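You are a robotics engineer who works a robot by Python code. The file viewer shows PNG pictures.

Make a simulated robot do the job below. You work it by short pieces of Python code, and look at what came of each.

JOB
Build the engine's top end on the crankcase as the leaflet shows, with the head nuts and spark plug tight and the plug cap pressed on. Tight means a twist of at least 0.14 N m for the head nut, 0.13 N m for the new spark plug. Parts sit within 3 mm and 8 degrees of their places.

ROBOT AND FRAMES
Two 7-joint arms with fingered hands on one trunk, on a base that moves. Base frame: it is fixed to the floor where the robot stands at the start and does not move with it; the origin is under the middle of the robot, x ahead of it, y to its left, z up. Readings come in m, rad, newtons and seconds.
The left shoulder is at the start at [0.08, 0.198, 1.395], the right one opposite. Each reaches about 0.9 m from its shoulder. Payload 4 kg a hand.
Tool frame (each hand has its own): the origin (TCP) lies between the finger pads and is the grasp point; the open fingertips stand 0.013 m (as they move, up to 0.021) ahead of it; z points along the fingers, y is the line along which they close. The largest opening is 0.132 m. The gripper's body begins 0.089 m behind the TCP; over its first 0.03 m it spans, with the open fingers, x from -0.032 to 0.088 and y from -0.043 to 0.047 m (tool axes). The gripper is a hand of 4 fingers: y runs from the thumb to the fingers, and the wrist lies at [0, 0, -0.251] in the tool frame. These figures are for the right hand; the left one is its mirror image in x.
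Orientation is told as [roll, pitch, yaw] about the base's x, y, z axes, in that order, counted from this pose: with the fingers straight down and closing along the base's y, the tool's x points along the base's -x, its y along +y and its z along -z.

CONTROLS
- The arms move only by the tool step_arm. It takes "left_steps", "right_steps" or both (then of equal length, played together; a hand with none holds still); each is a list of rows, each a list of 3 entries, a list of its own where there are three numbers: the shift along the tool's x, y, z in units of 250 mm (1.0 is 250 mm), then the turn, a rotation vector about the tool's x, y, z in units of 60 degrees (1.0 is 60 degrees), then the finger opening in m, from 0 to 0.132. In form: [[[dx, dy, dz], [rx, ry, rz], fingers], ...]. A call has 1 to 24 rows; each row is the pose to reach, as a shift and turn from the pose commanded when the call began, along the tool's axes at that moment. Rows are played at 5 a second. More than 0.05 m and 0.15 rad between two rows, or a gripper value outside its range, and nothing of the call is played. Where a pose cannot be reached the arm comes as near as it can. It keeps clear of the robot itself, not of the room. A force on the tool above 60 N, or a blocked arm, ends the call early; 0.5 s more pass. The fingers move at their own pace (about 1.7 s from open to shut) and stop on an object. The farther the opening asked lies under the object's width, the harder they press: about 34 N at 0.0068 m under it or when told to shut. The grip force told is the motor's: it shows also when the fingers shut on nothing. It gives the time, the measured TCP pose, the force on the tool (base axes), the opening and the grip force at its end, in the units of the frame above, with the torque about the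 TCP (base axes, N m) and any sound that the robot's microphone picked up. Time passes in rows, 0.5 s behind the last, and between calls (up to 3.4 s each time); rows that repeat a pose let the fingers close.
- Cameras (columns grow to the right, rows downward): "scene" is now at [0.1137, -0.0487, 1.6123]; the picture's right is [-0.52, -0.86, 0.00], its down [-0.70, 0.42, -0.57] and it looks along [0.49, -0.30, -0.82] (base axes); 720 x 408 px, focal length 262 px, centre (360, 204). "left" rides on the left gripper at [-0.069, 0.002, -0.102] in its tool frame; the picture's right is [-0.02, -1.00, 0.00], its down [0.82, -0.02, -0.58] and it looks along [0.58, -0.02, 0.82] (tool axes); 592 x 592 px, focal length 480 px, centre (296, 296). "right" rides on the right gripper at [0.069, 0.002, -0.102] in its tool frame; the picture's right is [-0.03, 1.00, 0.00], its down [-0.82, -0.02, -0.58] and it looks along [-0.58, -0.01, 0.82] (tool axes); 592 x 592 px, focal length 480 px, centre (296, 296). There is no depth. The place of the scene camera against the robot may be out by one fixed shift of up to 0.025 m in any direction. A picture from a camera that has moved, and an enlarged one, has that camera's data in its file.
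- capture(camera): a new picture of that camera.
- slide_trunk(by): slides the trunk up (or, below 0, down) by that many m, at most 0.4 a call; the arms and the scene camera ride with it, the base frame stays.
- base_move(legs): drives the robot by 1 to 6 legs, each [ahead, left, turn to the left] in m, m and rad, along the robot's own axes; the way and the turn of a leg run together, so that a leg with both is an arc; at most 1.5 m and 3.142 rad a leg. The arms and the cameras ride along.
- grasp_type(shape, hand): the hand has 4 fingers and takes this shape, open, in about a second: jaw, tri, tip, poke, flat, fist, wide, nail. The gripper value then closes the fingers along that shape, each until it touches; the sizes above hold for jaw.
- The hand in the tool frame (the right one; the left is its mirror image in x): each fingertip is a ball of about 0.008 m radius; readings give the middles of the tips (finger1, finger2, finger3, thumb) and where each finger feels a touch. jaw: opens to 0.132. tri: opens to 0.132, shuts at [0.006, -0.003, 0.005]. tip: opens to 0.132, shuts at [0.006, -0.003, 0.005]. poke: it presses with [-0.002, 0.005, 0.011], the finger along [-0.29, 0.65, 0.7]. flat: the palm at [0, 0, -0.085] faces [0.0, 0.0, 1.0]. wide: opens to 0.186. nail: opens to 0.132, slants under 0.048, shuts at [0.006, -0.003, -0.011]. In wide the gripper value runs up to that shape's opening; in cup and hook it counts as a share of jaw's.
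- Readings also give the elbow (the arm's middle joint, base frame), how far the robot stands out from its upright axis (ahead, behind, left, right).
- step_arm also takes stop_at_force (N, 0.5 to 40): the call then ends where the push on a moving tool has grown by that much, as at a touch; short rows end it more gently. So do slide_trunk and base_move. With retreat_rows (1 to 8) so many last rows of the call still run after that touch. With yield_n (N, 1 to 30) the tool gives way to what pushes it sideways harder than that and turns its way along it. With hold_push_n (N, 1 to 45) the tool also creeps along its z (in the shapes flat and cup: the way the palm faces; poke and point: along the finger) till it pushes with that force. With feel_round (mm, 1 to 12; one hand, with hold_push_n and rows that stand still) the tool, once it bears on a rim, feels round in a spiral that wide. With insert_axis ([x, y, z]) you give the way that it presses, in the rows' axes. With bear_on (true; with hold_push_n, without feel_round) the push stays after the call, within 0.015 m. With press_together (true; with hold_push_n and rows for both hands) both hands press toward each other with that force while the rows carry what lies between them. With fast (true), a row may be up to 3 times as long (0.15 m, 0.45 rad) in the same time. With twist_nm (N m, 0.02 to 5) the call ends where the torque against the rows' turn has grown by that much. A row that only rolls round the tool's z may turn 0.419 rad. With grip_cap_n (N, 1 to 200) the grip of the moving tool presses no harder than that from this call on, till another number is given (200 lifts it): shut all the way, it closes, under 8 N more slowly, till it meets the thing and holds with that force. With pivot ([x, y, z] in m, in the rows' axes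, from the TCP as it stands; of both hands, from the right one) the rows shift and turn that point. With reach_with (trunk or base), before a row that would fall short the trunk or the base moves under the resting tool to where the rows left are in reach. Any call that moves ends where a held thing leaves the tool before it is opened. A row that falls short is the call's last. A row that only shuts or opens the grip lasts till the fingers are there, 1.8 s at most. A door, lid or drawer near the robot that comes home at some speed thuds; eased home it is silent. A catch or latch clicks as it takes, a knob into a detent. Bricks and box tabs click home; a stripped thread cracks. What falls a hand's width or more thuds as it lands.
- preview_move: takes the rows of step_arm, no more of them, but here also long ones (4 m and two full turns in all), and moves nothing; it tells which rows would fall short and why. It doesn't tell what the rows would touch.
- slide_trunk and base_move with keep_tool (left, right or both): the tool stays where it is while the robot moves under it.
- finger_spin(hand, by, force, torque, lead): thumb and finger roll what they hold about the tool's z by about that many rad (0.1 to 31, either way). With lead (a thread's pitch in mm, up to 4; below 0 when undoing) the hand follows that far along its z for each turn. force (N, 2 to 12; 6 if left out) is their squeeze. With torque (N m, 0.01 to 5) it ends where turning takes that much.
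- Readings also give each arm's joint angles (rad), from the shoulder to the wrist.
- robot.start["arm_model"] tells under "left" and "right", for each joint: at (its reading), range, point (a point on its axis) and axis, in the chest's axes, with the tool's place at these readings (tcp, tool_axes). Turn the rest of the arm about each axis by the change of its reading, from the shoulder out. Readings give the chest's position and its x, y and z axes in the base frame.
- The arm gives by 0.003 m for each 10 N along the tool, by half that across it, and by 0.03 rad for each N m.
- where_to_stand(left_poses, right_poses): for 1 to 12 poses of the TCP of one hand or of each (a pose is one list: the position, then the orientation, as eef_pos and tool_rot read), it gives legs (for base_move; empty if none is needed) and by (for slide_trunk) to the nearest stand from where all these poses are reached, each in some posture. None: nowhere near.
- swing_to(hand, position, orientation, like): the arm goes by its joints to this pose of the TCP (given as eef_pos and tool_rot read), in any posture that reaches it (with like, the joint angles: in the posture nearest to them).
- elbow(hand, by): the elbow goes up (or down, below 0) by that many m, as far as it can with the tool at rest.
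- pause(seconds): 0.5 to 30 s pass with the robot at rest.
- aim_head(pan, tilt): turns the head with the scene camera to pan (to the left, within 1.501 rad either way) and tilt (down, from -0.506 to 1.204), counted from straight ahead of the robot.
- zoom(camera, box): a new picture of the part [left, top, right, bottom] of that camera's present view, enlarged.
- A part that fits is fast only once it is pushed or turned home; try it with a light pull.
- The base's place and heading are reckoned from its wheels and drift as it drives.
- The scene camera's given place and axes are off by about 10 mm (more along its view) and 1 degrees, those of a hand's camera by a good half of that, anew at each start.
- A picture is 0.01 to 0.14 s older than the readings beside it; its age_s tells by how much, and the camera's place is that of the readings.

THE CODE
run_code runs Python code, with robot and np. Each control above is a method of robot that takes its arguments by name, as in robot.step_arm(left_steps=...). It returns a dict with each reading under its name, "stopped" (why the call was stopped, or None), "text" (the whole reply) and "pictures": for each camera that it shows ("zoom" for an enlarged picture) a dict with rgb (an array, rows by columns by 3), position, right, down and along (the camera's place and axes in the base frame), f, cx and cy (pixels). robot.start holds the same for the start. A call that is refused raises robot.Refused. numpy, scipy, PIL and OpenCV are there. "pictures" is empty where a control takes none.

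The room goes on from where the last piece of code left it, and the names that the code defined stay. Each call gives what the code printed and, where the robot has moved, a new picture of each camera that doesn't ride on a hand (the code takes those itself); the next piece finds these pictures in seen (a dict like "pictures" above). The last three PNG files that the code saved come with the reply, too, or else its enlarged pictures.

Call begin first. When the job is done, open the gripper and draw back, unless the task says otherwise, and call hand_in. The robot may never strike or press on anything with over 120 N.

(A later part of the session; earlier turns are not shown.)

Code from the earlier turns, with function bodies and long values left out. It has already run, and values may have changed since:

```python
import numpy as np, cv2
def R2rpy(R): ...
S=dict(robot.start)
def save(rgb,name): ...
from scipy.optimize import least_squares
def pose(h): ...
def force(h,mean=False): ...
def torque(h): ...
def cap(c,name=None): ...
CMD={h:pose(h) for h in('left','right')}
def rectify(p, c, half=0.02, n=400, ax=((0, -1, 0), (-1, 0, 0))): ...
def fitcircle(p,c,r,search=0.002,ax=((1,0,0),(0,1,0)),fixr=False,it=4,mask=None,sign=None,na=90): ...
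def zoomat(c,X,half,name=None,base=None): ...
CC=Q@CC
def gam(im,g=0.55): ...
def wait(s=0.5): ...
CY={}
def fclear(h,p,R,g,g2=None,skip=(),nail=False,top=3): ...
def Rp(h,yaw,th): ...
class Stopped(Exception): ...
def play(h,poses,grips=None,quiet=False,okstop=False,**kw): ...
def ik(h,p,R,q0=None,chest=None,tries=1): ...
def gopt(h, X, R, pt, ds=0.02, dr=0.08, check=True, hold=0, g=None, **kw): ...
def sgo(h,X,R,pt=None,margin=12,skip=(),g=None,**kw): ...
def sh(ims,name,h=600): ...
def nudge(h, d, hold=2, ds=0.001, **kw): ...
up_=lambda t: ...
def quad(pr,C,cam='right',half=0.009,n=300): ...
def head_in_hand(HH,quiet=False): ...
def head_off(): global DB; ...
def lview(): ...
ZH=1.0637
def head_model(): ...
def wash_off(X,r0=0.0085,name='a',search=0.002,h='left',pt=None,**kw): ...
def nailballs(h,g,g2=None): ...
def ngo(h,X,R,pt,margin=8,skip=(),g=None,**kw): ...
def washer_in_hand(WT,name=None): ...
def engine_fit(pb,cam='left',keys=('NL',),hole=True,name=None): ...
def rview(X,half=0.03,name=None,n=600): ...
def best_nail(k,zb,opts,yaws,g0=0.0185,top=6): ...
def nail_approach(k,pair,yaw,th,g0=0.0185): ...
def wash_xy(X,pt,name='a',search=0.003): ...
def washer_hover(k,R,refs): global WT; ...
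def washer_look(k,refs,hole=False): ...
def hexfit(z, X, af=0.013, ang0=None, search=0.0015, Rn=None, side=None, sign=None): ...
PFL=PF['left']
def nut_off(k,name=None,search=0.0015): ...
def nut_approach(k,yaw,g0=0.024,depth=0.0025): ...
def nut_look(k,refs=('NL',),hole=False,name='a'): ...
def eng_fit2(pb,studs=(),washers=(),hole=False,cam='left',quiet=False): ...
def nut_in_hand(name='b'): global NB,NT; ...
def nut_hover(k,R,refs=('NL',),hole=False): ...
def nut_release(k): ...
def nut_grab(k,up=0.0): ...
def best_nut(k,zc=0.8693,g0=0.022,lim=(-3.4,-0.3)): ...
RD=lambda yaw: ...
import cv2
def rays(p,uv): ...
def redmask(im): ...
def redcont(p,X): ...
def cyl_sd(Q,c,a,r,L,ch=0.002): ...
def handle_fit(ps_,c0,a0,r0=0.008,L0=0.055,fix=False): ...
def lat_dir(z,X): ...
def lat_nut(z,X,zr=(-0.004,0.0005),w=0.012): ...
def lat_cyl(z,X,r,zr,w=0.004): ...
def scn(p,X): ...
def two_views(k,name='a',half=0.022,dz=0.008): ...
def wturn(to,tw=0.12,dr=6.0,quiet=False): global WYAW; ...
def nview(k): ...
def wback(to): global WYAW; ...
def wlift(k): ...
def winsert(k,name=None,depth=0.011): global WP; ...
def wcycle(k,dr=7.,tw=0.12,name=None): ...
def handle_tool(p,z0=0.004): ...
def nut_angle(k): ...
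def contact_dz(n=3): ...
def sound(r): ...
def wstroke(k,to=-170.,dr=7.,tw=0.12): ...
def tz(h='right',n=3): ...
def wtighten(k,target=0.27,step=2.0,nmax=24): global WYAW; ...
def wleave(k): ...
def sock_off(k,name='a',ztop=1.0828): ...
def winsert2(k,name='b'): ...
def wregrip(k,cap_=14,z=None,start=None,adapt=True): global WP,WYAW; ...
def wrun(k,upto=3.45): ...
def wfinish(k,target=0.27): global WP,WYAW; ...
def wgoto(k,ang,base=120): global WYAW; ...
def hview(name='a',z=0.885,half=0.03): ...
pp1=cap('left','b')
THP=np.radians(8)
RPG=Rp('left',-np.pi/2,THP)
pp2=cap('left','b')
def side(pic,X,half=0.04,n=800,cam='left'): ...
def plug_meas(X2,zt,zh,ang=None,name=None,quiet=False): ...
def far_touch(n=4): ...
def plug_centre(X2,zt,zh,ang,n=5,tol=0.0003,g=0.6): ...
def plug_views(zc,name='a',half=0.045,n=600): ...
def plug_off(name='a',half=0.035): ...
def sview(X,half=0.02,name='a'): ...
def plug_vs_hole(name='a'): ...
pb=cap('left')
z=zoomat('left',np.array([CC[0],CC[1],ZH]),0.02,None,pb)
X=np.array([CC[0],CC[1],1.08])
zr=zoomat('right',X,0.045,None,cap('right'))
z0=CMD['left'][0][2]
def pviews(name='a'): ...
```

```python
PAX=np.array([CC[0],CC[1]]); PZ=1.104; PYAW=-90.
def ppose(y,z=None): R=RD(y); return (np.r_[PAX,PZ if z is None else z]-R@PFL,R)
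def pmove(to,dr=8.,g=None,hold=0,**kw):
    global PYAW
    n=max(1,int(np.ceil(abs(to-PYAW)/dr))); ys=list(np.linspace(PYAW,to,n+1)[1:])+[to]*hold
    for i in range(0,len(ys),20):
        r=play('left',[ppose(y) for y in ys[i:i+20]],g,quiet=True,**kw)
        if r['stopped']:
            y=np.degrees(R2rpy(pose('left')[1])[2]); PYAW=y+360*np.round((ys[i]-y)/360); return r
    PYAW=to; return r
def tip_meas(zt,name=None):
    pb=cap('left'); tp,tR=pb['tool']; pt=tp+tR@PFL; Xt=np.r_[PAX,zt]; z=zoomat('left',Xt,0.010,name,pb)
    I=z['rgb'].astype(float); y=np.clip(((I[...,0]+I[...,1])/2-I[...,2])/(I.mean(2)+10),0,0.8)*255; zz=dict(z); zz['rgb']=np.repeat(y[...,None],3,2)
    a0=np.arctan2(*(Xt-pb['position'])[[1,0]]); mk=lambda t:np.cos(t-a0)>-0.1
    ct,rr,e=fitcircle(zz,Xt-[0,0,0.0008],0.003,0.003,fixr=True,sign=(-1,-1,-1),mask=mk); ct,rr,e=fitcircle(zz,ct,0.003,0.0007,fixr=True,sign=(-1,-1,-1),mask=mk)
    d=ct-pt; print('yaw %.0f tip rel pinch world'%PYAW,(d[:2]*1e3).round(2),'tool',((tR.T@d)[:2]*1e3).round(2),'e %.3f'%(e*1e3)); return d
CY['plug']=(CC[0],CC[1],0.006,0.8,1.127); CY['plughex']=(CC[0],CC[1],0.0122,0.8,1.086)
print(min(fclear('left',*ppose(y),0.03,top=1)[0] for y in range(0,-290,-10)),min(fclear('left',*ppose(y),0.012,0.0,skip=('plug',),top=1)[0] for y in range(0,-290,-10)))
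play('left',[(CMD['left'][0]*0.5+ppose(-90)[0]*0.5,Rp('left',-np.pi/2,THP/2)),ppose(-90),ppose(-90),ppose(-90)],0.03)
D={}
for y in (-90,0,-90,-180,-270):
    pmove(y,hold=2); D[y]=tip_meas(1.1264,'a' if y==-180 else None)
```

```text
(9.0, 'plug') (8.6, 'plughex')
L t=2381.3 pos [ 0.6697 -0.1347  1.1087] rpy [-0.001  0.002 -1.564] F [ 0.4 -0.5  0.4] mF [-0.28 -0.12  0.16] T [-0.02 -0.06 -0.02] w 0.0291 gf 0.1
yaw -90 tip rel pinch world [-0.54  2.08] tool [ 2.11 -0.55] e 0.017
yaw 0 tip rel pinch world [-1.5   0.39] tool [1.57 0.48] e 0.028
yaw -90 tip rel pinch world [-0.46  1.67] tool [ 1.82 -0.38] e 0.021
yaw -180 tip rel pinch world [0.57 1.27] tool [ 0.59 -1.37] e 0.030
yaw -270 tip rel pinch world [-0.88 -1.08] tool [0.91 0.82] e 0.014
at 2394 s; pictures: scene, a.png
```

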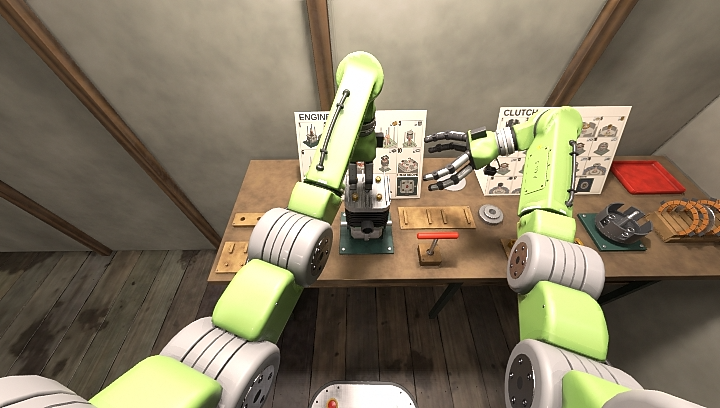

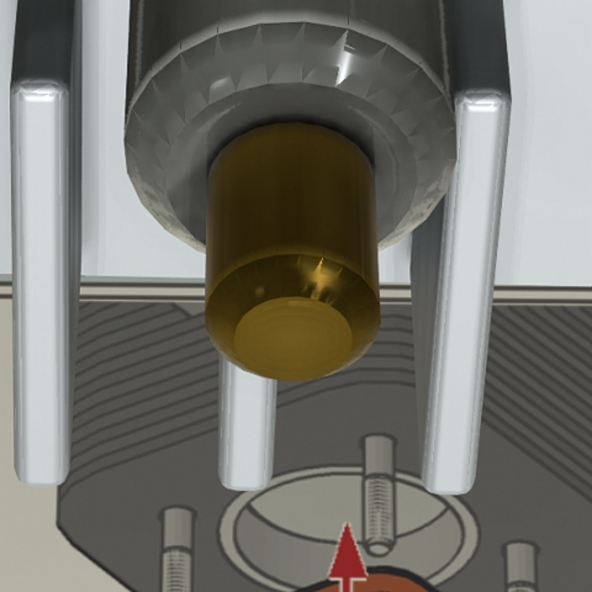

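```python
PAX=PAX+[-0.0006,0.0006]; PTURN=0.; PZ0=1.104
def pgrip(cap_=10,check=True):
    r=play('left',[ppose(PYAW)]*2,0.0,grip_cap_n=cap_,quiet=True)
    t=r.get('left_touch',[None]*4)
    if not all(isinstance(t[j],list) for j in (1,2)): raise Stopped('no touch')
    return r
def pturn(to,dr=8.,tw=0.1,pitch=0.00125):
    global PYAW,PTURN,PZ
    n=max(1,int(np.ceil(abs(to-PYAW)/dr))); y0=PYAW; z0=PZ; ys=list(np.linspace(PYAW,to,n+1)[1:]); kw={} if tw is None else dict(twist_nm=tw)
    for i in range(0,len(ys),12):
        r=play('left',[ppose(y,z0-(y0-y)/360*pitch) for y in ys[i:i+12]],None,quiet=True,**kw)
        if r['stopped']:
            y=np.degrees(R2rpy(pose('left')[1])[2]); PYAW=y+360*np.round((ys[i]-y)/360)
        else: PYAW=ys[i:i+12][-1]
        t=r.get('left_touch',[None]*4); ok=all(isinstance(t[j],list) for j in (1,2)); F=force('left'); T=torque('left')-np.cross(pose('left')[1]@PFL,F)
        print('  yaw %.0f'%PYAW,'F',F.round(1),'Tz %.2f'%T[2],'x',[round(t[j][0]*1e3,1) for j in (1,2)] if ok else None,r['stopped'] or '',sound(r))
        if r['stopped'] or not ok or np.linalg.norm(F)>8: break
    PTURN+=y0-PYAW; PZ=z0-(y0-PYAW)/360*pitch; r['ok']=ok and np.linalg.norm(F)<=8; return r
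def pside():
    X=np.array([CC[0],CC[1],1.085]); zr=zoomat('right',X,0.03,None,cap('right')); return gam(rectify(zr,X,0.025,500,(lat_dir(zr,X),(0,0,-1))),0.7)
pmove(0,hold=2); ims=[pside()]
pgrip(); far_touch(2)
r=pturn(-90,dr=7.5); ims.append(pside()); sh(ims,'a',500)
```

```text
touch [[17.8, 6.2, 4.5], [17.5, -6.2, 6.4]] tips [[18.6, 9.8, 5.0], [18.5, -11.8, 5.8]] dx -0.92 F [ 0.  -1.5 -2.8]
  yaw -90 F [-0.3 -1.9 -1.4] Tz 0.07 x [17.6, 18.1]  []
at 2408 s; pictures: scene, a.png
```

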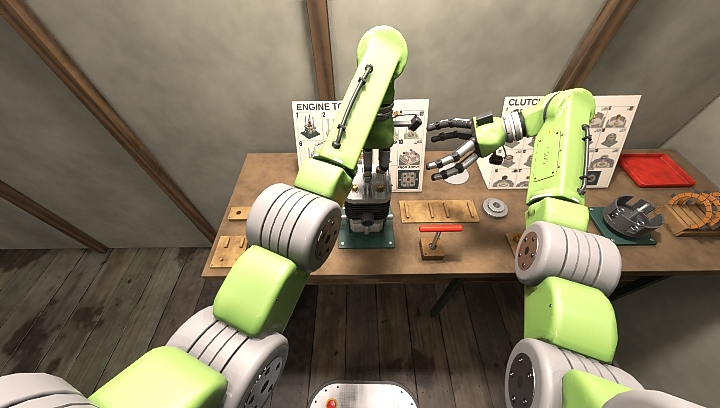

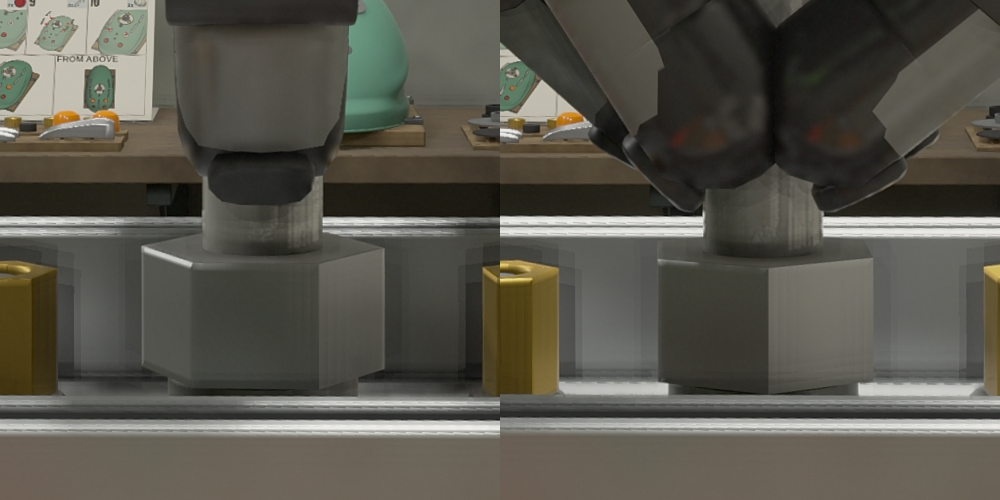

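```python
def pregrip(cap_=10,start=5.):
    play('left',[ppose(PYAW)]*2,0.028,quiet=True); pmove(start,dr=8.3,hold=1); pgrip(cap_)
r=pturn(-280,dr=7.5); ims=[pside()]; print('turns %.2f'%(PTURN/360))
for i in range(2):
    if r['stopped'] or not r['ok']: break
    pregrip(); r=pturn(-280,dr=7.5); ims.append(pside()); print('turns %.2f'%(PTURN/360))
sh(ims,'a',500)
```

```text
yaw -178 F [ 0.6 -1.1 -1.7] Tz 0.04 x [19.0, 18.5]  []
  yaw -265 F [-1.6 -1.2 -0.7] Tz 0.02 x [18.9, 18.0]  []
  yaw -280 F [ 0.9 -1.4 -1.9] Tz 0.06 x [19.2, 17.9]  []
turns 0.78
  yaw -85 F [ 0.2 -3.1 -1.5] Tz -0.02 x [18.1, 19.9]  []
  yaw -175 F [-0.5 -0.5 -1.1] Tz 0.03 x [18.1, 19.3]  []
  yaw -265 F [ 0.5 -1.3 -0.4] Tz 0.03 x [18.3, 19.4]  []
  yaw -280 F [ 0.1 -1.2 -0.8] Tz -0.01 x [18.7, 18.6]  []
turns 1.57
  yaw -85 F [ 1.3 -0.9 -1.2] Tz 0.00 x [18.0, 17.9]  []
  yaw -175 F [ 1.1 -2.4 -1.2] Tz 0.04 x [17.9, 18.4]  []
  yaw -265 F [ 0.5 -1.4  0.1] Tz 0.02 x [17.8, 18.3]  []
  yaw -280 F [ 0.1 -0.7 -0.9] Tz 0.01 x [18.1, 18.6]  []
turns 2.36
at 2455 s; pictures: scene, a.png
```

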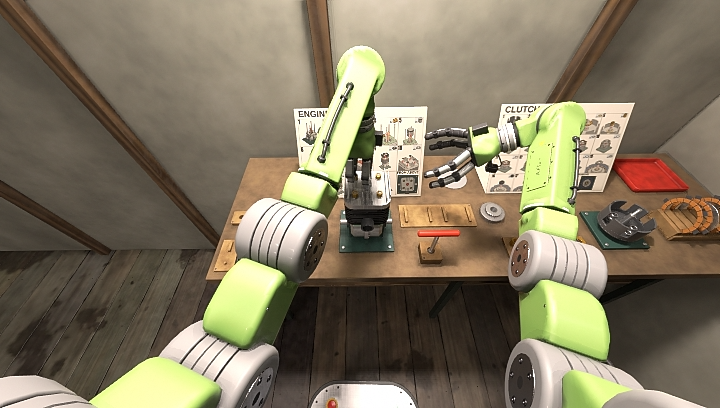

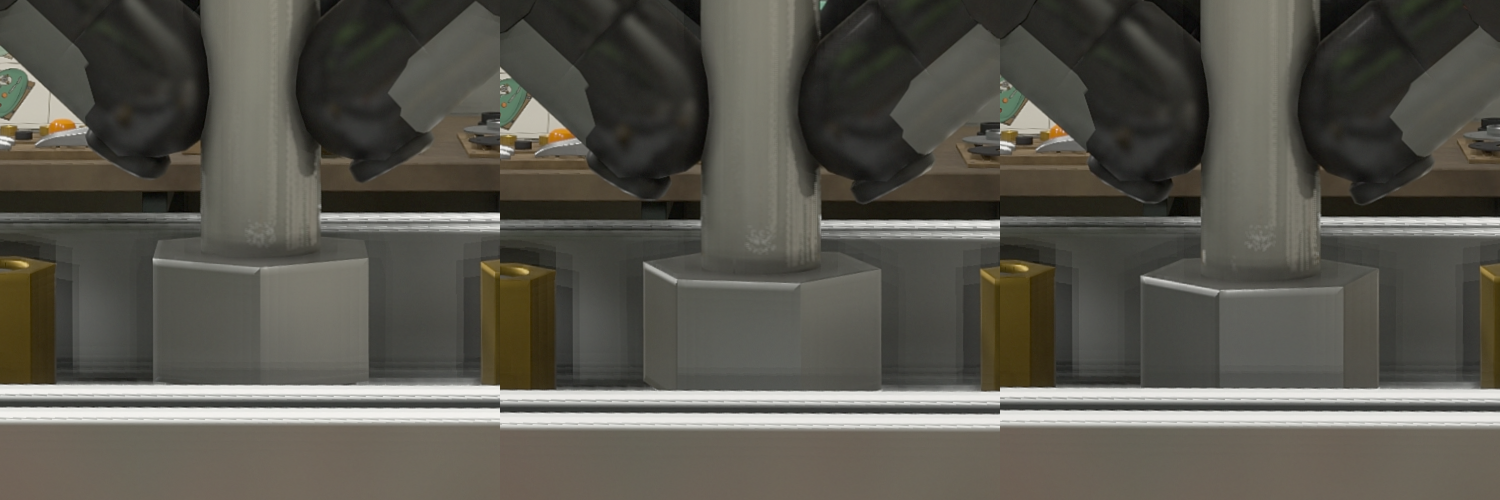

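```python
PAX=PAX+[0.0001,-0.0003]
pregrip(); r=pturn(-280,dr=7.5); ims=[pside()]; print('turns %.2f'%(PTURN/360))
def ptz(n=1):
    o=[]
    for i in range(n):
        if i: wait(0.5)
        o.append((torque('left')-np.cross(pose('left')[1]@PFL,force('left')))[2])
    return float(np.mean(o))
def pfinish(target=0.24,end=-280):
    global PYAW,PTURN,PZ
    log=[]; t=0
    while PYAW>end+1:
        st=15 if t<0.09 else (8 if t<0.17 else 4); to=max(PYAW-st,end); PZ-=(PYAW-to)/360*0.00125
        r=play('left',[ppose(y) for y in np.linspace(PYAW,to,4)[1:]],None,quiet=True); PTURN+=PYAW-to; PYAW=to
        t=ptz(1)
        if t>0.15: t=ptz(3)
        log.append('%.2f:%.2f'%(PTURN/360,t)); tt=r.get('left_touch',[None]*4)
        if sound(r): print(sound(r))
        if not all(isinstance(tt[j],list) for j in (1,2)) or np.linalg.norm(force('left'))>10: print('lost / force'); break
        if t>=target: break
    print(' '.join(log),'F',force('left').round(1),S['left_touch']); return t
if not r['stopped'] and r['ok']:
    pregrip(cap_=22); t=pfinish(); ims.append(pside())
sh(ims,'a',500)
```

```text
yaw -85 F [ 0.2 -1.7 -1.1] Tz 0.03 x [19.0, 18.0]  []
  yaw -175 F [ 0.3 -1.1 -2.1] Tz -0.01 x [19.4, 18.5]  []
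  yaw -265 F [ 0.7 -1.3 -0.7] Tz -0.00 x [18.6, 17.6]  []
  yaw -280 F [-0.  -0.4 -1.3] Tz 0.04 x [18.1, 18.1]  []
turns 3.15
3.19:-0.01 3.24:0.03 3.28:0.04 3.32:0.01 3.36:0.01 3.40:-0.03 3.44:0.05 3.49:0.02 3.53:0.03 3.57:0.03 3.61:0.00 3.65:0.02 3.69:0.04 3.74:0.04 3.78:0.04 3.82:0.04 3.86:0.02 3.90:-0.03 3.94:0.04 F [-0.3 -3.4 -1.3] [None, [0.0175, 0.0061, 0.0051], [0.018, -0.0053, 0.0048], None]
at 2506 s; pictures: scene, a.png
```

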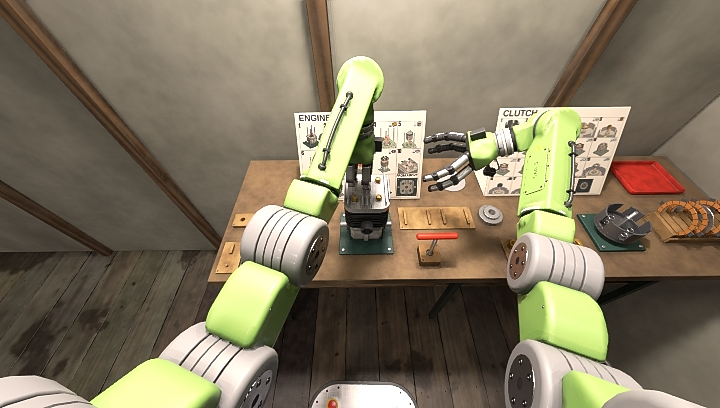

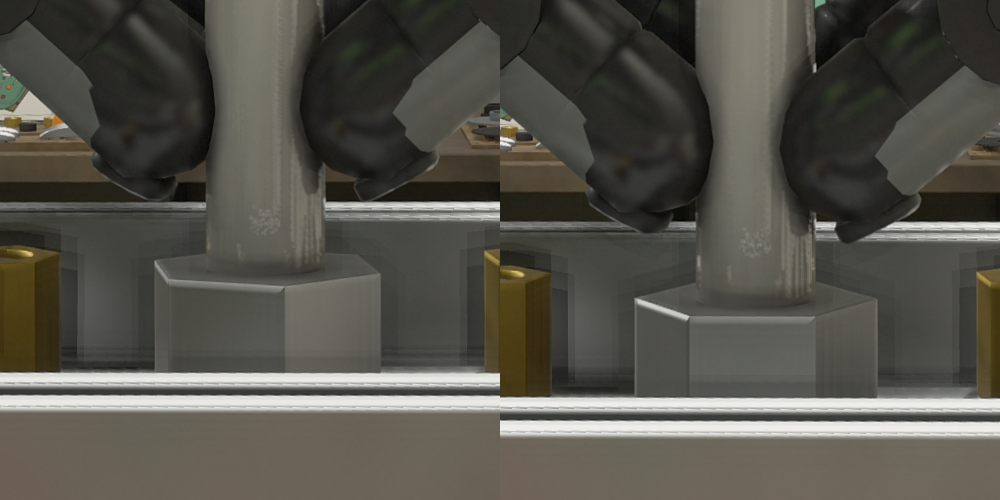

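```python
PAX=PAX+[0,-0.0004]
pregrip(cap_=22); sview(np.array([CC[0],CC[1],1.068]),name='b')
t=pfinish(); sh([pside()],'a',500)
```

```text
view dir [ 0.685 -0.048 -0.727] [-0.069 -0.998  0.   ]
lost / force
3.99:0.02 4.03:0.01 4.07:0.10 4.09:0.09 4.11:0.12 4.14:0.15 4.16:0.18 4.17:0.22 4.18:0.20 4.19:0.10 4.21:0.20 4.22:0.11 4.25:0.15 4.27:0.08 4.31:0.07 F [ 7.9  9.2 -2.8] [None, [0.0154, 0.0047, 0.0045], [0.0148, -0.0034, 0.0033], None]
at 2536 s; pictures: scene, b.png, a.png
```

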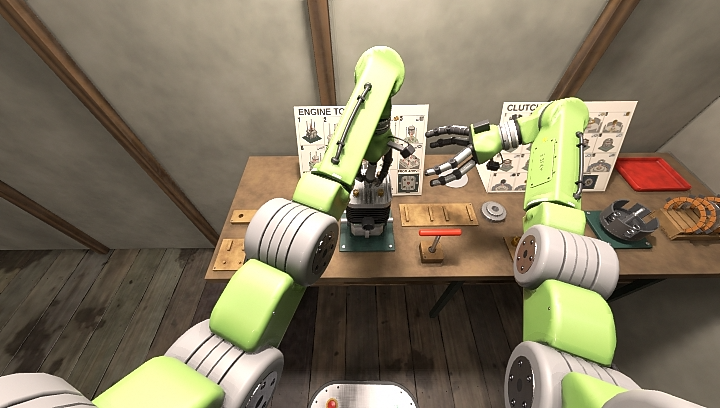

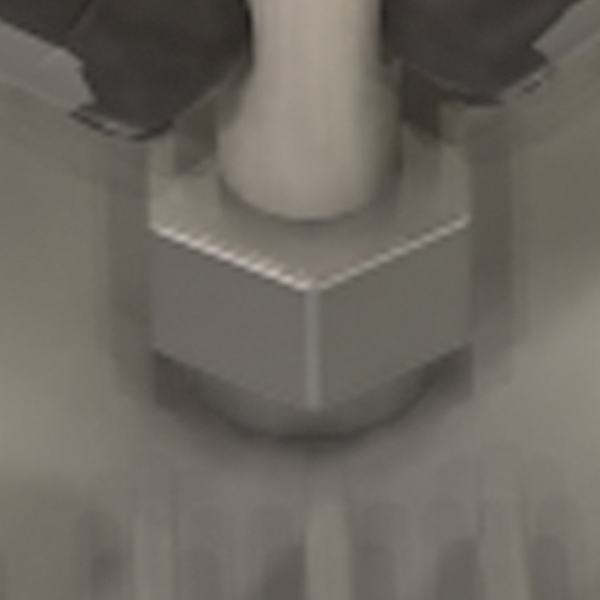

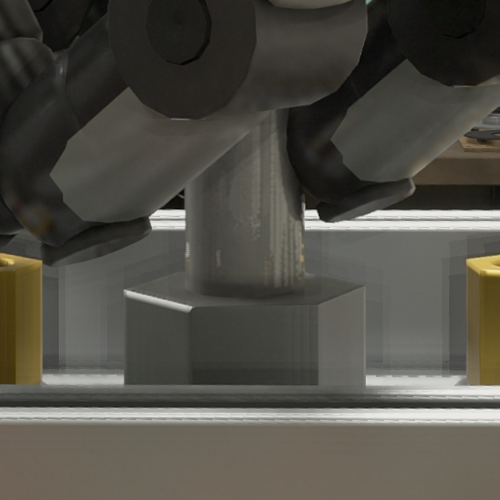

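```python
play('left',[CMD['left']]*3,0.04)
PZ=1.112; pmove(-90,dr=6,hold=2)
CY['plug']=(CC[0],CC[1],0.006,0.8,1.1225); CY['plughex']=(CC[0],CC[1],0.0122,0.8,1.0815)
def hex_angle(name='b'):
    pb=cap('left'); X=np.r_[PAX,1.0815]; z=zoomat('left',X,0.022,None,pb); z['rgb']=gam(z['rgb'],0.5); c,a,s=hexfit(z,X,af=0.021,search=0.0015); print('hex',((c-X)*1e3).round(1),'ang %.1f sc %.0f'%(np.degrees(a),s))
    save(rectify(z,X,0.018,600),name+'.png'); return np.degrees(a)
HA=hex_angle()
for th in (20,25,30,35):
  for zc in (1.0775,):
    o=[]
    for yaw in range(0,-200,-15):
        R=Rp('left',np.radians(yaw),np.radians(th)); p=np.r_[PAX,zc]-R@PFL
        o.append(min(fclear('left',p,R,g,g2,skip=('plughex',),top=1)[0] for g,g2 in((0.032,0.032),(0.016,0.016),(0.016,0.0))))
    print(th,zc,[(y,)+c for y,c in zip(range(0,-200,-15),o)])
```

```text
L t=2538.0 pos [ 0.6605 -0.1269  1.1033] rpy [-0.007  0.007 -2.204] F [ 0.2 -0.1 -0.1] mF [ 1.75  1.72 -0.83] T [0.01 0.   0.02] w 0.0401 gf 0.0
hex [0.2 0.3 0. ] ang 36.6 sc 44
20 1.0775 [(0, -1.0, 'finC1'), (-15, -1.0, 'finC1'), (-30, -1.0, 'finC1'), (-45, -1.3, 'nutNR'), (-60, -5.3, 'finC-1'), (-75, -7.0, 'finC-1'), (-90, -7.6, 'finC-1'), (-105, -6.2, 'finC-1'), (-120, -4.8, 'finC1'), (-135, -1.3, 'nutNL'), (-150, -1.0, 'finC-1'), (-165, -1.0, 'finC-1'), (-180, -1.0, 'finC-1'), (-195, -1.0, 'finC-1')]
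25 1.0775 [(0, 1.0, 'finC1'), (-15, 1.0, 'finC1'), (-30, -0.6, 'nutNR'), (-45, -1.4, 'nutNR'), (-60, -5.7, 'finC-1'), (-75, -7.1, 'finC-1'), (-90, -7.6, 'finC-1'), (-105, -6.1, 'finC-1'), (-120, -5.3, 'finC1'), (-135, -1.4, 'nutNL'), (-150, -0.2, 'nutFR'), (-165, 1.0, 'finC-1'), (-180, 1.0, 'finC-1'), (-195, 1.0, 'finC-1')]
30 1.0775 [(0, 1.9, 'plug'), (-15, 1.8, 'plug'), (-30, -1.1, 'nutNR'), (-45, -1.5, 'nutNR'), (-60, -6.2, 'finC-1'), (-75, -7.2, 'finC-1'), (-90, -7.6, 'finC-1'), (-105, -6.3, 'finC-1'), (-120, -5.8, 'finC1'), (-135, -1.5, 'nutNL'), (-150, -0.7, 'nutFR'), (-165, 2.0, 'finA1'), (-180, 1.9, 'plug'), (-195, 1.8, 'finA-1')]
35 1.0775 [(0, 1.7, 'finA-1'), (-15, 1.3, 'finA1'), (-30, -1.6, 'nutNR'), (-45, -1.6, 'nutNR'), (-60, -6.6, 'finC-1'), (-75, -7.3, 'finC-1'), (-90, -7.6, 'finC-1'), (-105, -6.6, 'finC-1'), (-120, -6.2, 'finC1'), (-135, -1.6, 'nutNL'), (-150, -1.3, 'nutFR'), (-165, 1.3, 'finA1'), (-180, 1.7, 'finA-1'), (-195, 1.2, 'finA-1')]
at 2540 s; pictures: scene, b.png
```

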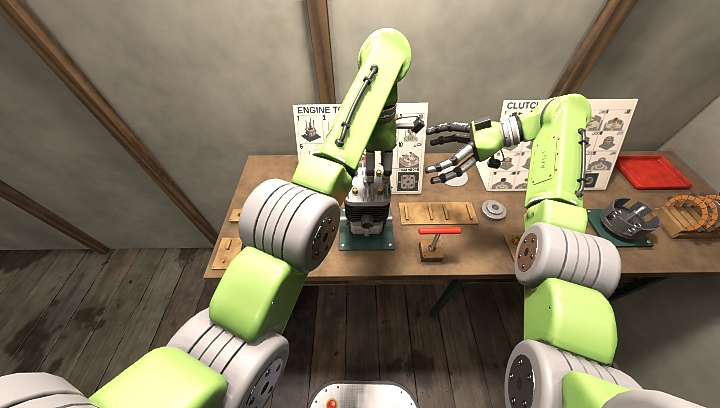

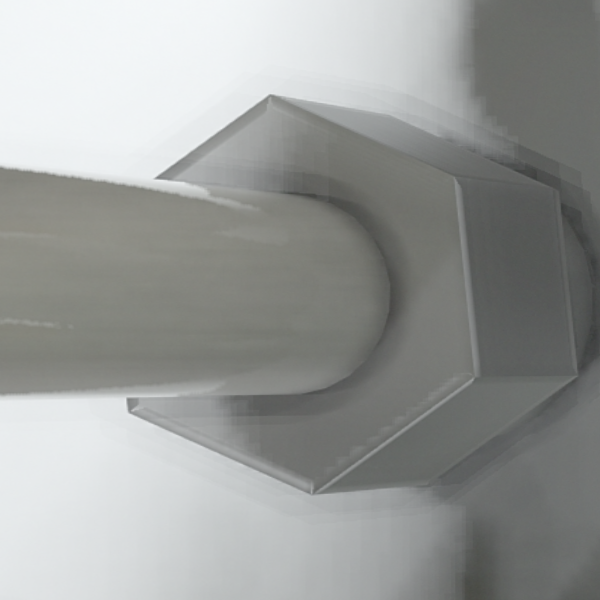

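```python
THX=np.radians(28); ZX=1.0782
def xpose(y,z=ZX): R=Rp('left',np.radians(y),THX); return (np.r_[PAX,z]-R@PFL,R)
for y in (6,0,-10,-20,-25):
    print(y,'%.3f'%ik('left',*xpose(y))[0],[fclear('left',*xpose(y),g,g2,skip=('plughex',),top=2) for g,g2 in((0.030,0.030),(0.015,0.0))])
print([ (z,fclear('left',*xpose(4,z),0.031,top=1)) for z in (1.15,1.13,1.11,1.10,1.09,1.08)])
PZ=1.12; pmove(0,dr=8,g=0.034)
gopt('left',np.r_[PAX,1.12],Rp('left',np.radians(4),THX),PFL,hold=2)
cap('left','b'); pviews();
```

```text
6 0.000 [[(2.9, 'finA-1'), (4.0, 'finA1')], [(1.5, 'plug'), (3.5, 'finC1')]]
0 0.000 [[(3.2, 'finA-1'), (3.4, 'finA1')], [(1.4, 'plug'), (3.5, 'finC1')]]
-10 0.000 [[(3.0, 'finA1'), (4.4, 'finA-1')], [(1.3, 'plug'), (3.5, 'finC1')]]
-20 0.000 [[(2.5, 'nutNR'), (3.4, 'finA1')], [(1.2, 'plug'), (3.5, 'finC1')]]
-25 0.000 [[(1.0, 'nutNR'), (3.5, 'finC1')], [(1.2, 'plug'), (3.5, 'finC1')]]
[(1.15, [(23.8, 'plug')]), (1.13, [(11.0, 'plug')]), (1.11, [(9.4, 'plug')]), (1.1, [(9.4, 'plug')]), (1.09, [(6.1, 'plughex')]), (1.08, [(3.2, 'plughex')])]
L t=2545.0 pos [ 0.6799 -0.1157  1.1326] rpy [-0.004 -0.49   0.068] F [-0.3  1.  -0.8] mF [0.05 0.15 0.21] T [-0.01 -0.02 -0.05] w 0.0334 gf 0.0
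view dir [ 0.695 -0.048 -0.717] [-0.069 -0.998  0.   ]
at 2545 s; pictures: scene, b.png, tmp.png, a.png
```

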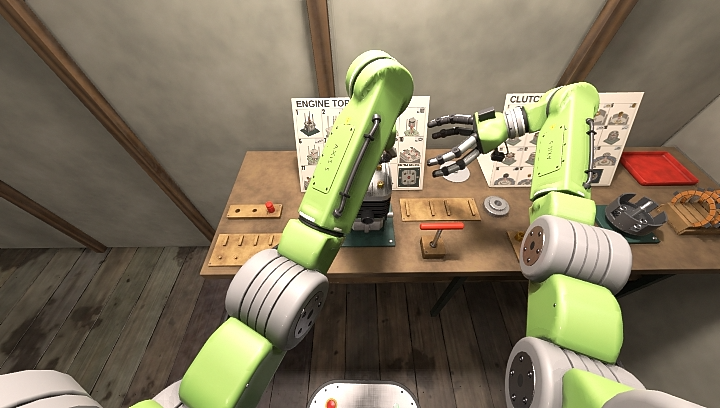

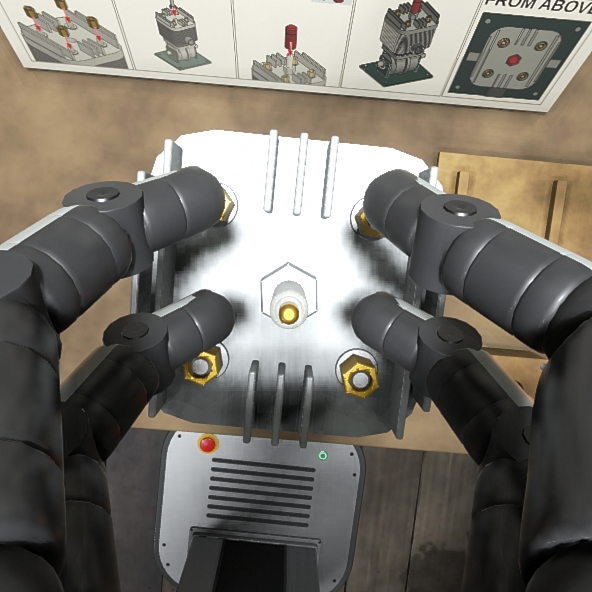

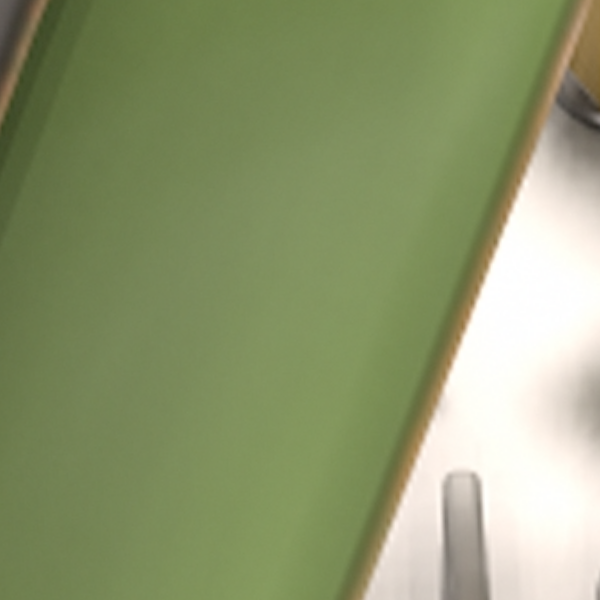

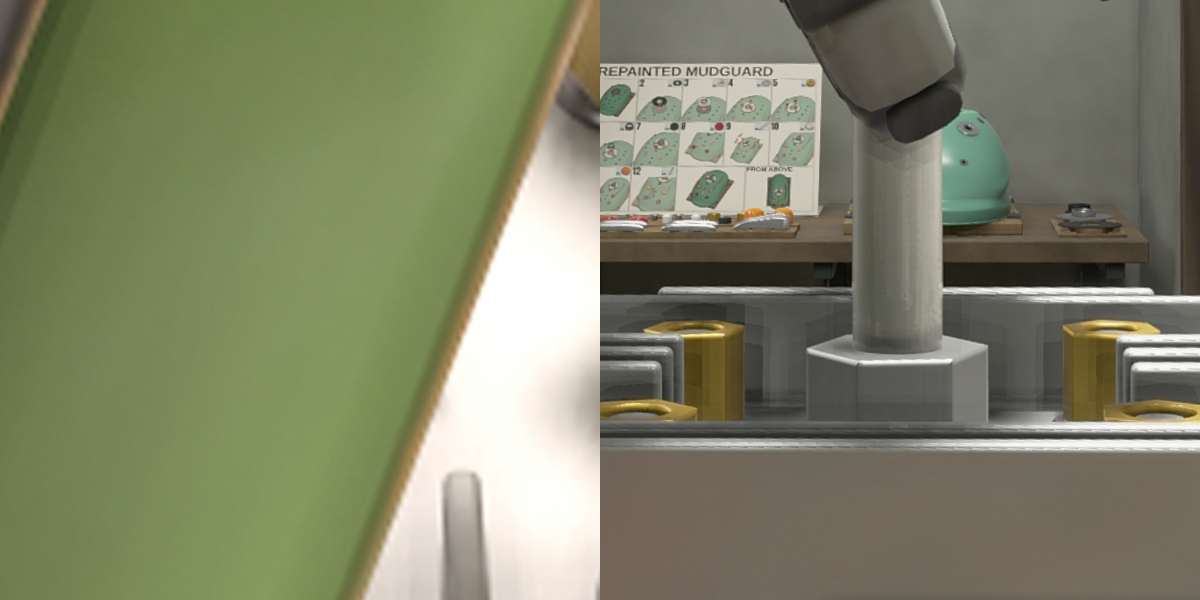

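```python
def hex_off(name=None,a0=None):
    pb=cap('left'); tp,tR=pb['tool']; X=np.r_[PAX,1.081]; z=zoomat('left',X,0.022,None,pb); z['rgb']=gam(z['rgb'],0.8); c,a,s=hexfit(z,X,af=0.021,search=0.0024,ang0=a0); d=c-(tp+tR@PFL)
    print('hex rel pinch',(d*1e3).round(1),'ang %.1f sc %.0f'%(np.degrees(a),s))
    if name: save(z['rgb'],name+'.png')
    return d,np.degrees(a)
play('left',[CMD['left']]*2,0.030,quiet=True)
nudge('left',[0,0,-0.028],ds=0.004,hold=2,stop_at_force=3); d,a=hex_off(a0=np.radians(36))
assert np.hypot(*d[:2])<0.003
nudge('left',[d[0],d[1],0],hold=1,quiet=True)
r=nudge('left',[0,0,d[2]-0.003],ds=0.0015,hold=2,stop_at_force=3); d,a=hex_off('a',np.radians(36)); cap('left','b'); sh([pside()],'c',500)
```

```text
L t=2547.7 pos [ 0.6813 -0.1158  1.1046] rpy [-0.004 -0.49   0.068] F [-0.   0.2  0.1] mF [-0.06  0.07 -0.07] T [ 0.   -0.01  0.03] w 0.0296 gf 0.0
hex rel pinch [  1.5   1.  -10.8] ang 36.9 sc 65
L t=2551.0 pos [ 0.683  -0.1156  1.0906] rpy [-0.005 -0.491  0.071] F [-0.5 -0.   0.6] mF [-0.29  0.02 -0.01] T [0. 0. 0.] w 0.0296 gf 0.1
hex rel pinch [-0.8  0.2  3.1] ang 36.0 sc 64
at 2551 s; pictures: scene, a.png, b.png, c.png
```

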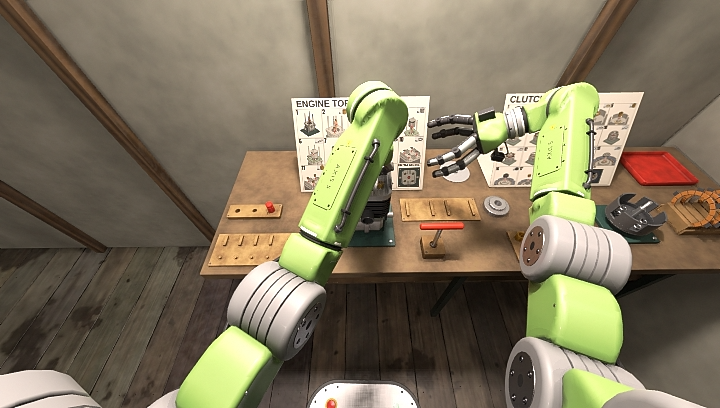

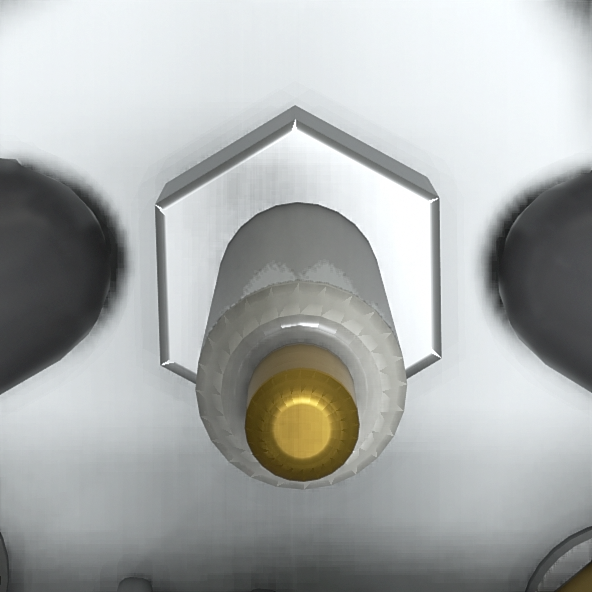

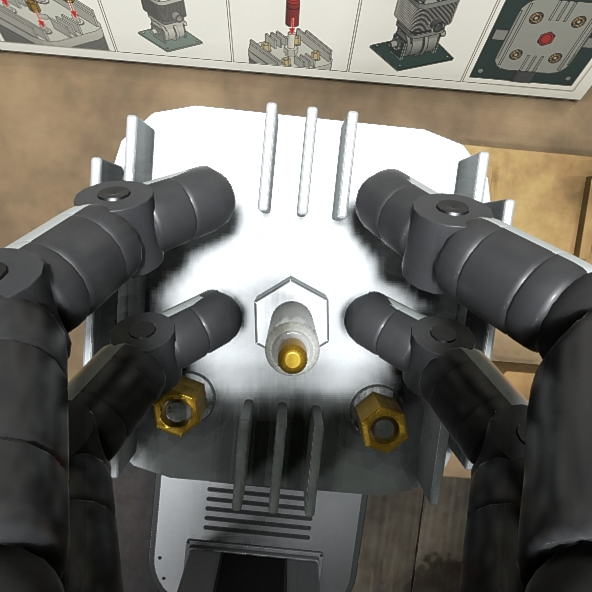

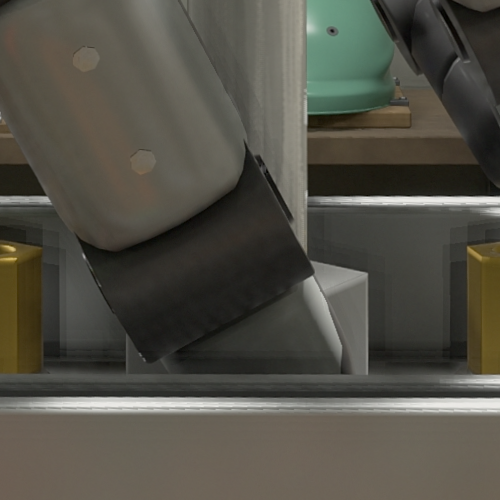

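```python
nudge('left',[-0.0005,0.0001,-0.0003],hold=2,quiet=True)
play('left',[CMD['left']]*3,0.0,grip_cap_n=22)
XC=CMD['left'][0]+CMD['left'][1]@PFL; XY=4.0
def xturn(y): R=Rp('left',np.radians(y),THX); return play('left',[(XC-R@PFL,R)]*2,None,quiet=True)
print('start torque %.3f'%ptz(4),force('left').round(1)); log=[]
for i in range(12):
    XY-=2; r=xturn(XY); t=ptz(4); F=force('left'); log.append('%.0f:%.3f'%(XY,t))
    if sound(r): print(sound(r))
    if t>=0.245 or np.linalg.norm(F)>10: break
print(' '.join(log),'F',F.round(1),S['left_touch'])
d,a=hex_off('a',np.radians(28))
```

```text
L t=2553.8 pos [ 0.6811 -0.1145  1.09  ] rpy [-0.004 -0.489  0.068] F [ 0.3 -0.1 -0.8] mF [ 0.03 -0.07 -0.29] T [-0.03 -0.04  0.  ] w 0.0014 gf 21.6
   | left_touch: [-, [0.0183, 0.0103, 0.0044], [0.0189, -0.0105, 0.0054], -]
start torque 0.015 [ 1.1  0.8 -2.7]
2:0.071 0:0.144 -2:0.192 -4:0.198 -6:0.219 -8:0.258 F [ 1.4 -0.3 -3.2] [None, [0.0176, 0.0103, 0.0051], [0.0196, -0.0112, 0.0052], None]
hex rel pinch [0.  1.  3.4] ang 31.7 sc 48
at 2567 s; pictures: scene, a.png
```

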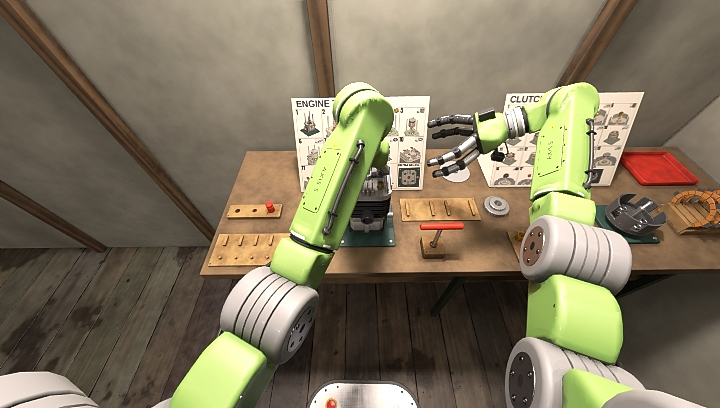

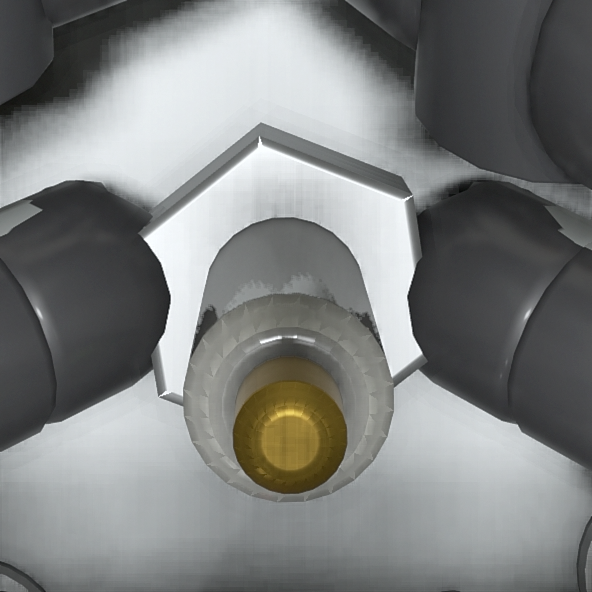

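```python
for y in (-5,-2): xturn(y)
print('torque %.3f'%ptz(2))
play('left',[CMD['left']]*3,0.031)
nudge('left',[0,0,0.07],ds=0.006,hold=0,stop_at_force=4)
play('left',[CMD['left']]*1,0.04,quiet=True)
sgo('left',np.array([0.67,-0.05,1.16]),RPG,PFL,margin=10,dr=0.12)
sgo('left',np.array([0.67,0.12,1.12]),RPG,PFL,margin=10)
sgo('left',np.array([0.71,0.19,0.98]),RPG,PFL,margin=10)
sgo('left',np.array([0.7215,0.1886,0.925]),RPG,PFL,margin=8,hold=3,ds=0.015)
pc=cap('left','b'); X=np.array([0.7215,0.1886,0.898]); z=zoomat('left',X-[0,0,0.012],0.028,'a',pc)
print(fitcircle(z,X,0.0065,0.002), fitcircle(z,X-[0,0,0.003],0.0095,0.0015,mask=lambda t:np.sin(t)>-0.1))
```

```text
torque 0.027
L t=2570.5 pos [ 0.6816 -0.1171  1.0901] rpy [-0.001 -0.492 -0.038] F [-0.   0.1 -0.2] mF [ 0.2  -0.11 -1.32] T [-0.03 -0.03  0.04] w 0.0301 gf 0.0
L t=2573.8 pos [ 0.6812 -0.1153  1.1603] rpy [-0.001 -0.492 -0.035] F [ 0.1 -0.1  0.4]  T [ 0.01 -0.01  0.03] w 0.0301 gf 0.0
L t=2577.6 pos [ 0.6711 -0.0675  1.1662] rpy [-0.003 -0.143 -1.566] F [-0.7  0.3 -0.9]  T [ 0.02 -0.01 -0.03] w 0.0386 gf 0.0
L t=2579.8 pos [0.6695 0.1041 1.1294] rpy [-0.001 -0.136 -1.568] F [ 0.8 -0.1  0.7]  T [-0.01  0.01  0.  ] w 0.0386 gf 0.0
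L t=2581.6 pos [0.7112 0.1712 0.9862] rpy [ 0.002 -0.137 -1.577] F [ 0.5 -0.5  0.1]  T [ 0.01 -0.04  0.01] w 0.0386 gf 0.0
L t=2583.4 pos [0.7211 0.1729 0.9317] rpy [-0.002 -0.14  -1.568] F [0.1 0.4 0.4] mF [0.2  0.16 0.17] T [-0.01  0.01  0.01] w 0.0386 gf 0.1
(array([0.7209, 0.1906, 0.898 ]), np.float64(0.007413097163121683), 5.4084509822070295e-05) (array([0.7221, 0.1909, 0.895 ]), np.float64(0.009212797620059056), 6.0389329169758814e-05)
at 2583 s; pictures: scene, b.png, a.png
```

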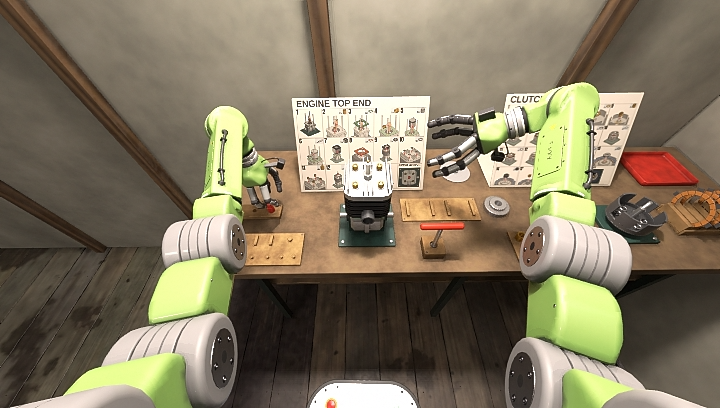

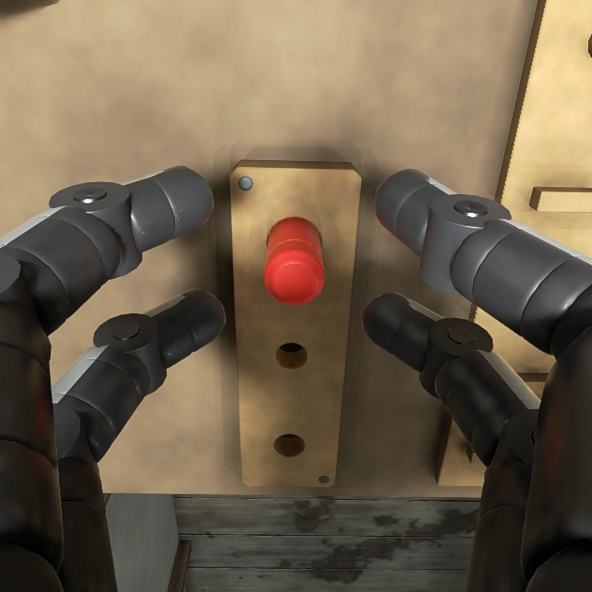

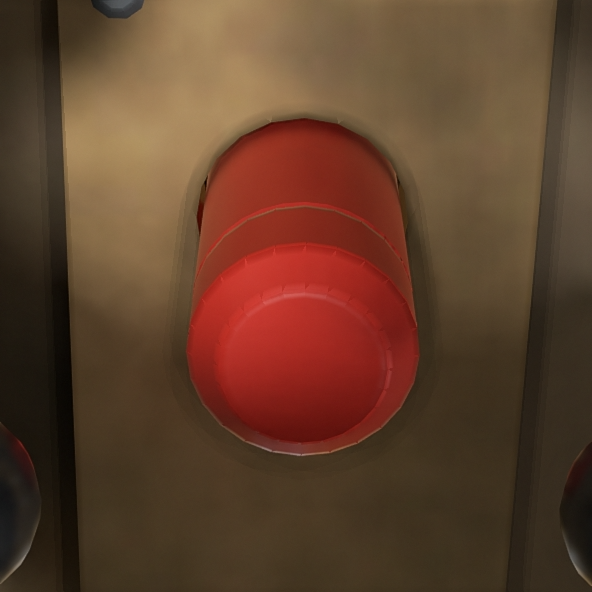

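```python
def cap_fit(pics,X,r0=0.0098,fixr=False,fixz=False,zb=0.8635,tilt=False,quiet=False):
    obs=[]
    for p in pics:
        m=redmask(p['rgb']); m=cv2.morphologyEx(m,cv2.MORPH_CLOSE,np.ones((7,7),np.uint8)); cs,_=cv2.findContours(m,cv2.RETR_EXTERNAL,cv2.CHAIN_APPROX_NONE)
        c=max(cs,key=cv2.contourArea)[:,0,:]; c=c[::max(1,len(c)//120)]; obs.append((p['position'],rays(p,c)))
    def f(x):
        top=X+x[:3]*[1,1,0 if fixz else 1]; r=r0+(0 if fixr else x[3]); out=[]
        for o,D in obs:
            t=((top-[0,0,0.015]-o)*D).sum(1); T=t[:,None]+np.linspace(-0.035,0.035,141)[None]; q=o+D[:,None,:]*T[...,None]-top
            rho=np.hypot(q[...,0],q[...,1]); sd=np.maximum(np.maximum(rho-r,q[...,2]),np.maximum((rho-r+q[...,2]+0.003)/np.sqrt(2),zb-top[2]-q[...,2])); out.append(sd.min(1))
        return np.concatenate(out+[x*1e-3])
    so=least_squares(f,np.zeros(4),loss='soft_l1',f_scale=0.0002,x_scale=1e-3,diff_step=None); top=X+so.x[:3]*[1,1,0 if fixz else 1]
    if not quiet: print('cap top',top.round(4),'r %.2f res %.2f'%((r0+(0 if fixr else so.x[3]))*1e3,np.median(np.abs(so.fun))*1e3))
    return top,r0+(0 if fixr else so.x[3])
top,rc=cap_fit([pp1,pp2,z],np.array([0.7215,0.1886,0.898]))
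top1,rc1=cap_fit([z],top,rc)
sgo('left',top+[0,0,0.004],RPG,PFL,margin=3,skip=('captop',),hold=3,ds=0.008,g=0.034)
def cap_off(name=None):
    pb=cap('left'); tp,tR=pb['tool']; z=zoomat('left',top-[0,0,0.012],0.028,name,pb); c,_=cap_fit([z],top,rc,fixr=True,fixz=True,quiet=True); d=c-(tp+tR@PFL); print('cap top rel pinch',(d*1e3).round(2)); return d
d=cap_off(); assert np.hypot(*d[:2])<0.004
nudge('left',[d[0],d[1],d[2]-0.010],ds=0.003,hold=3,stop_at_force=3); d=cap_off('a'); cap('left','b');
```

```text
cap top [0.7213 0.1883 0.9014] r 10.17 res 0.35
cap top [0.7209 0.1887 0.9011] r 10.24 res 0.04
L t=2584.7 pos [0.7218 0.1704 0.9161] rpy [-0.002 -0.14  -1.568] F [0.5 0.1 1.5] mF [-0.1   0.14  0.23] T [ 0.   -0.01 -0.04] w 0.0348 gf 0.1
cap top rel pinch [-0.68  1.27 -7.28]
L t=2586.7 pos [0.7217 0.1705 0.8987] rpy [-0.002 -0.14  -1.568] F [0.2 0.9 0.3] mF [ 0.1  -0.49  0.12] T [ 0.   -0.01  0.01] w 0.0348 gf 0.1
cap top rel pinch [-0.24  0.73 10.53]
at 2587 s; pictures: scene, a.png, b.png
```

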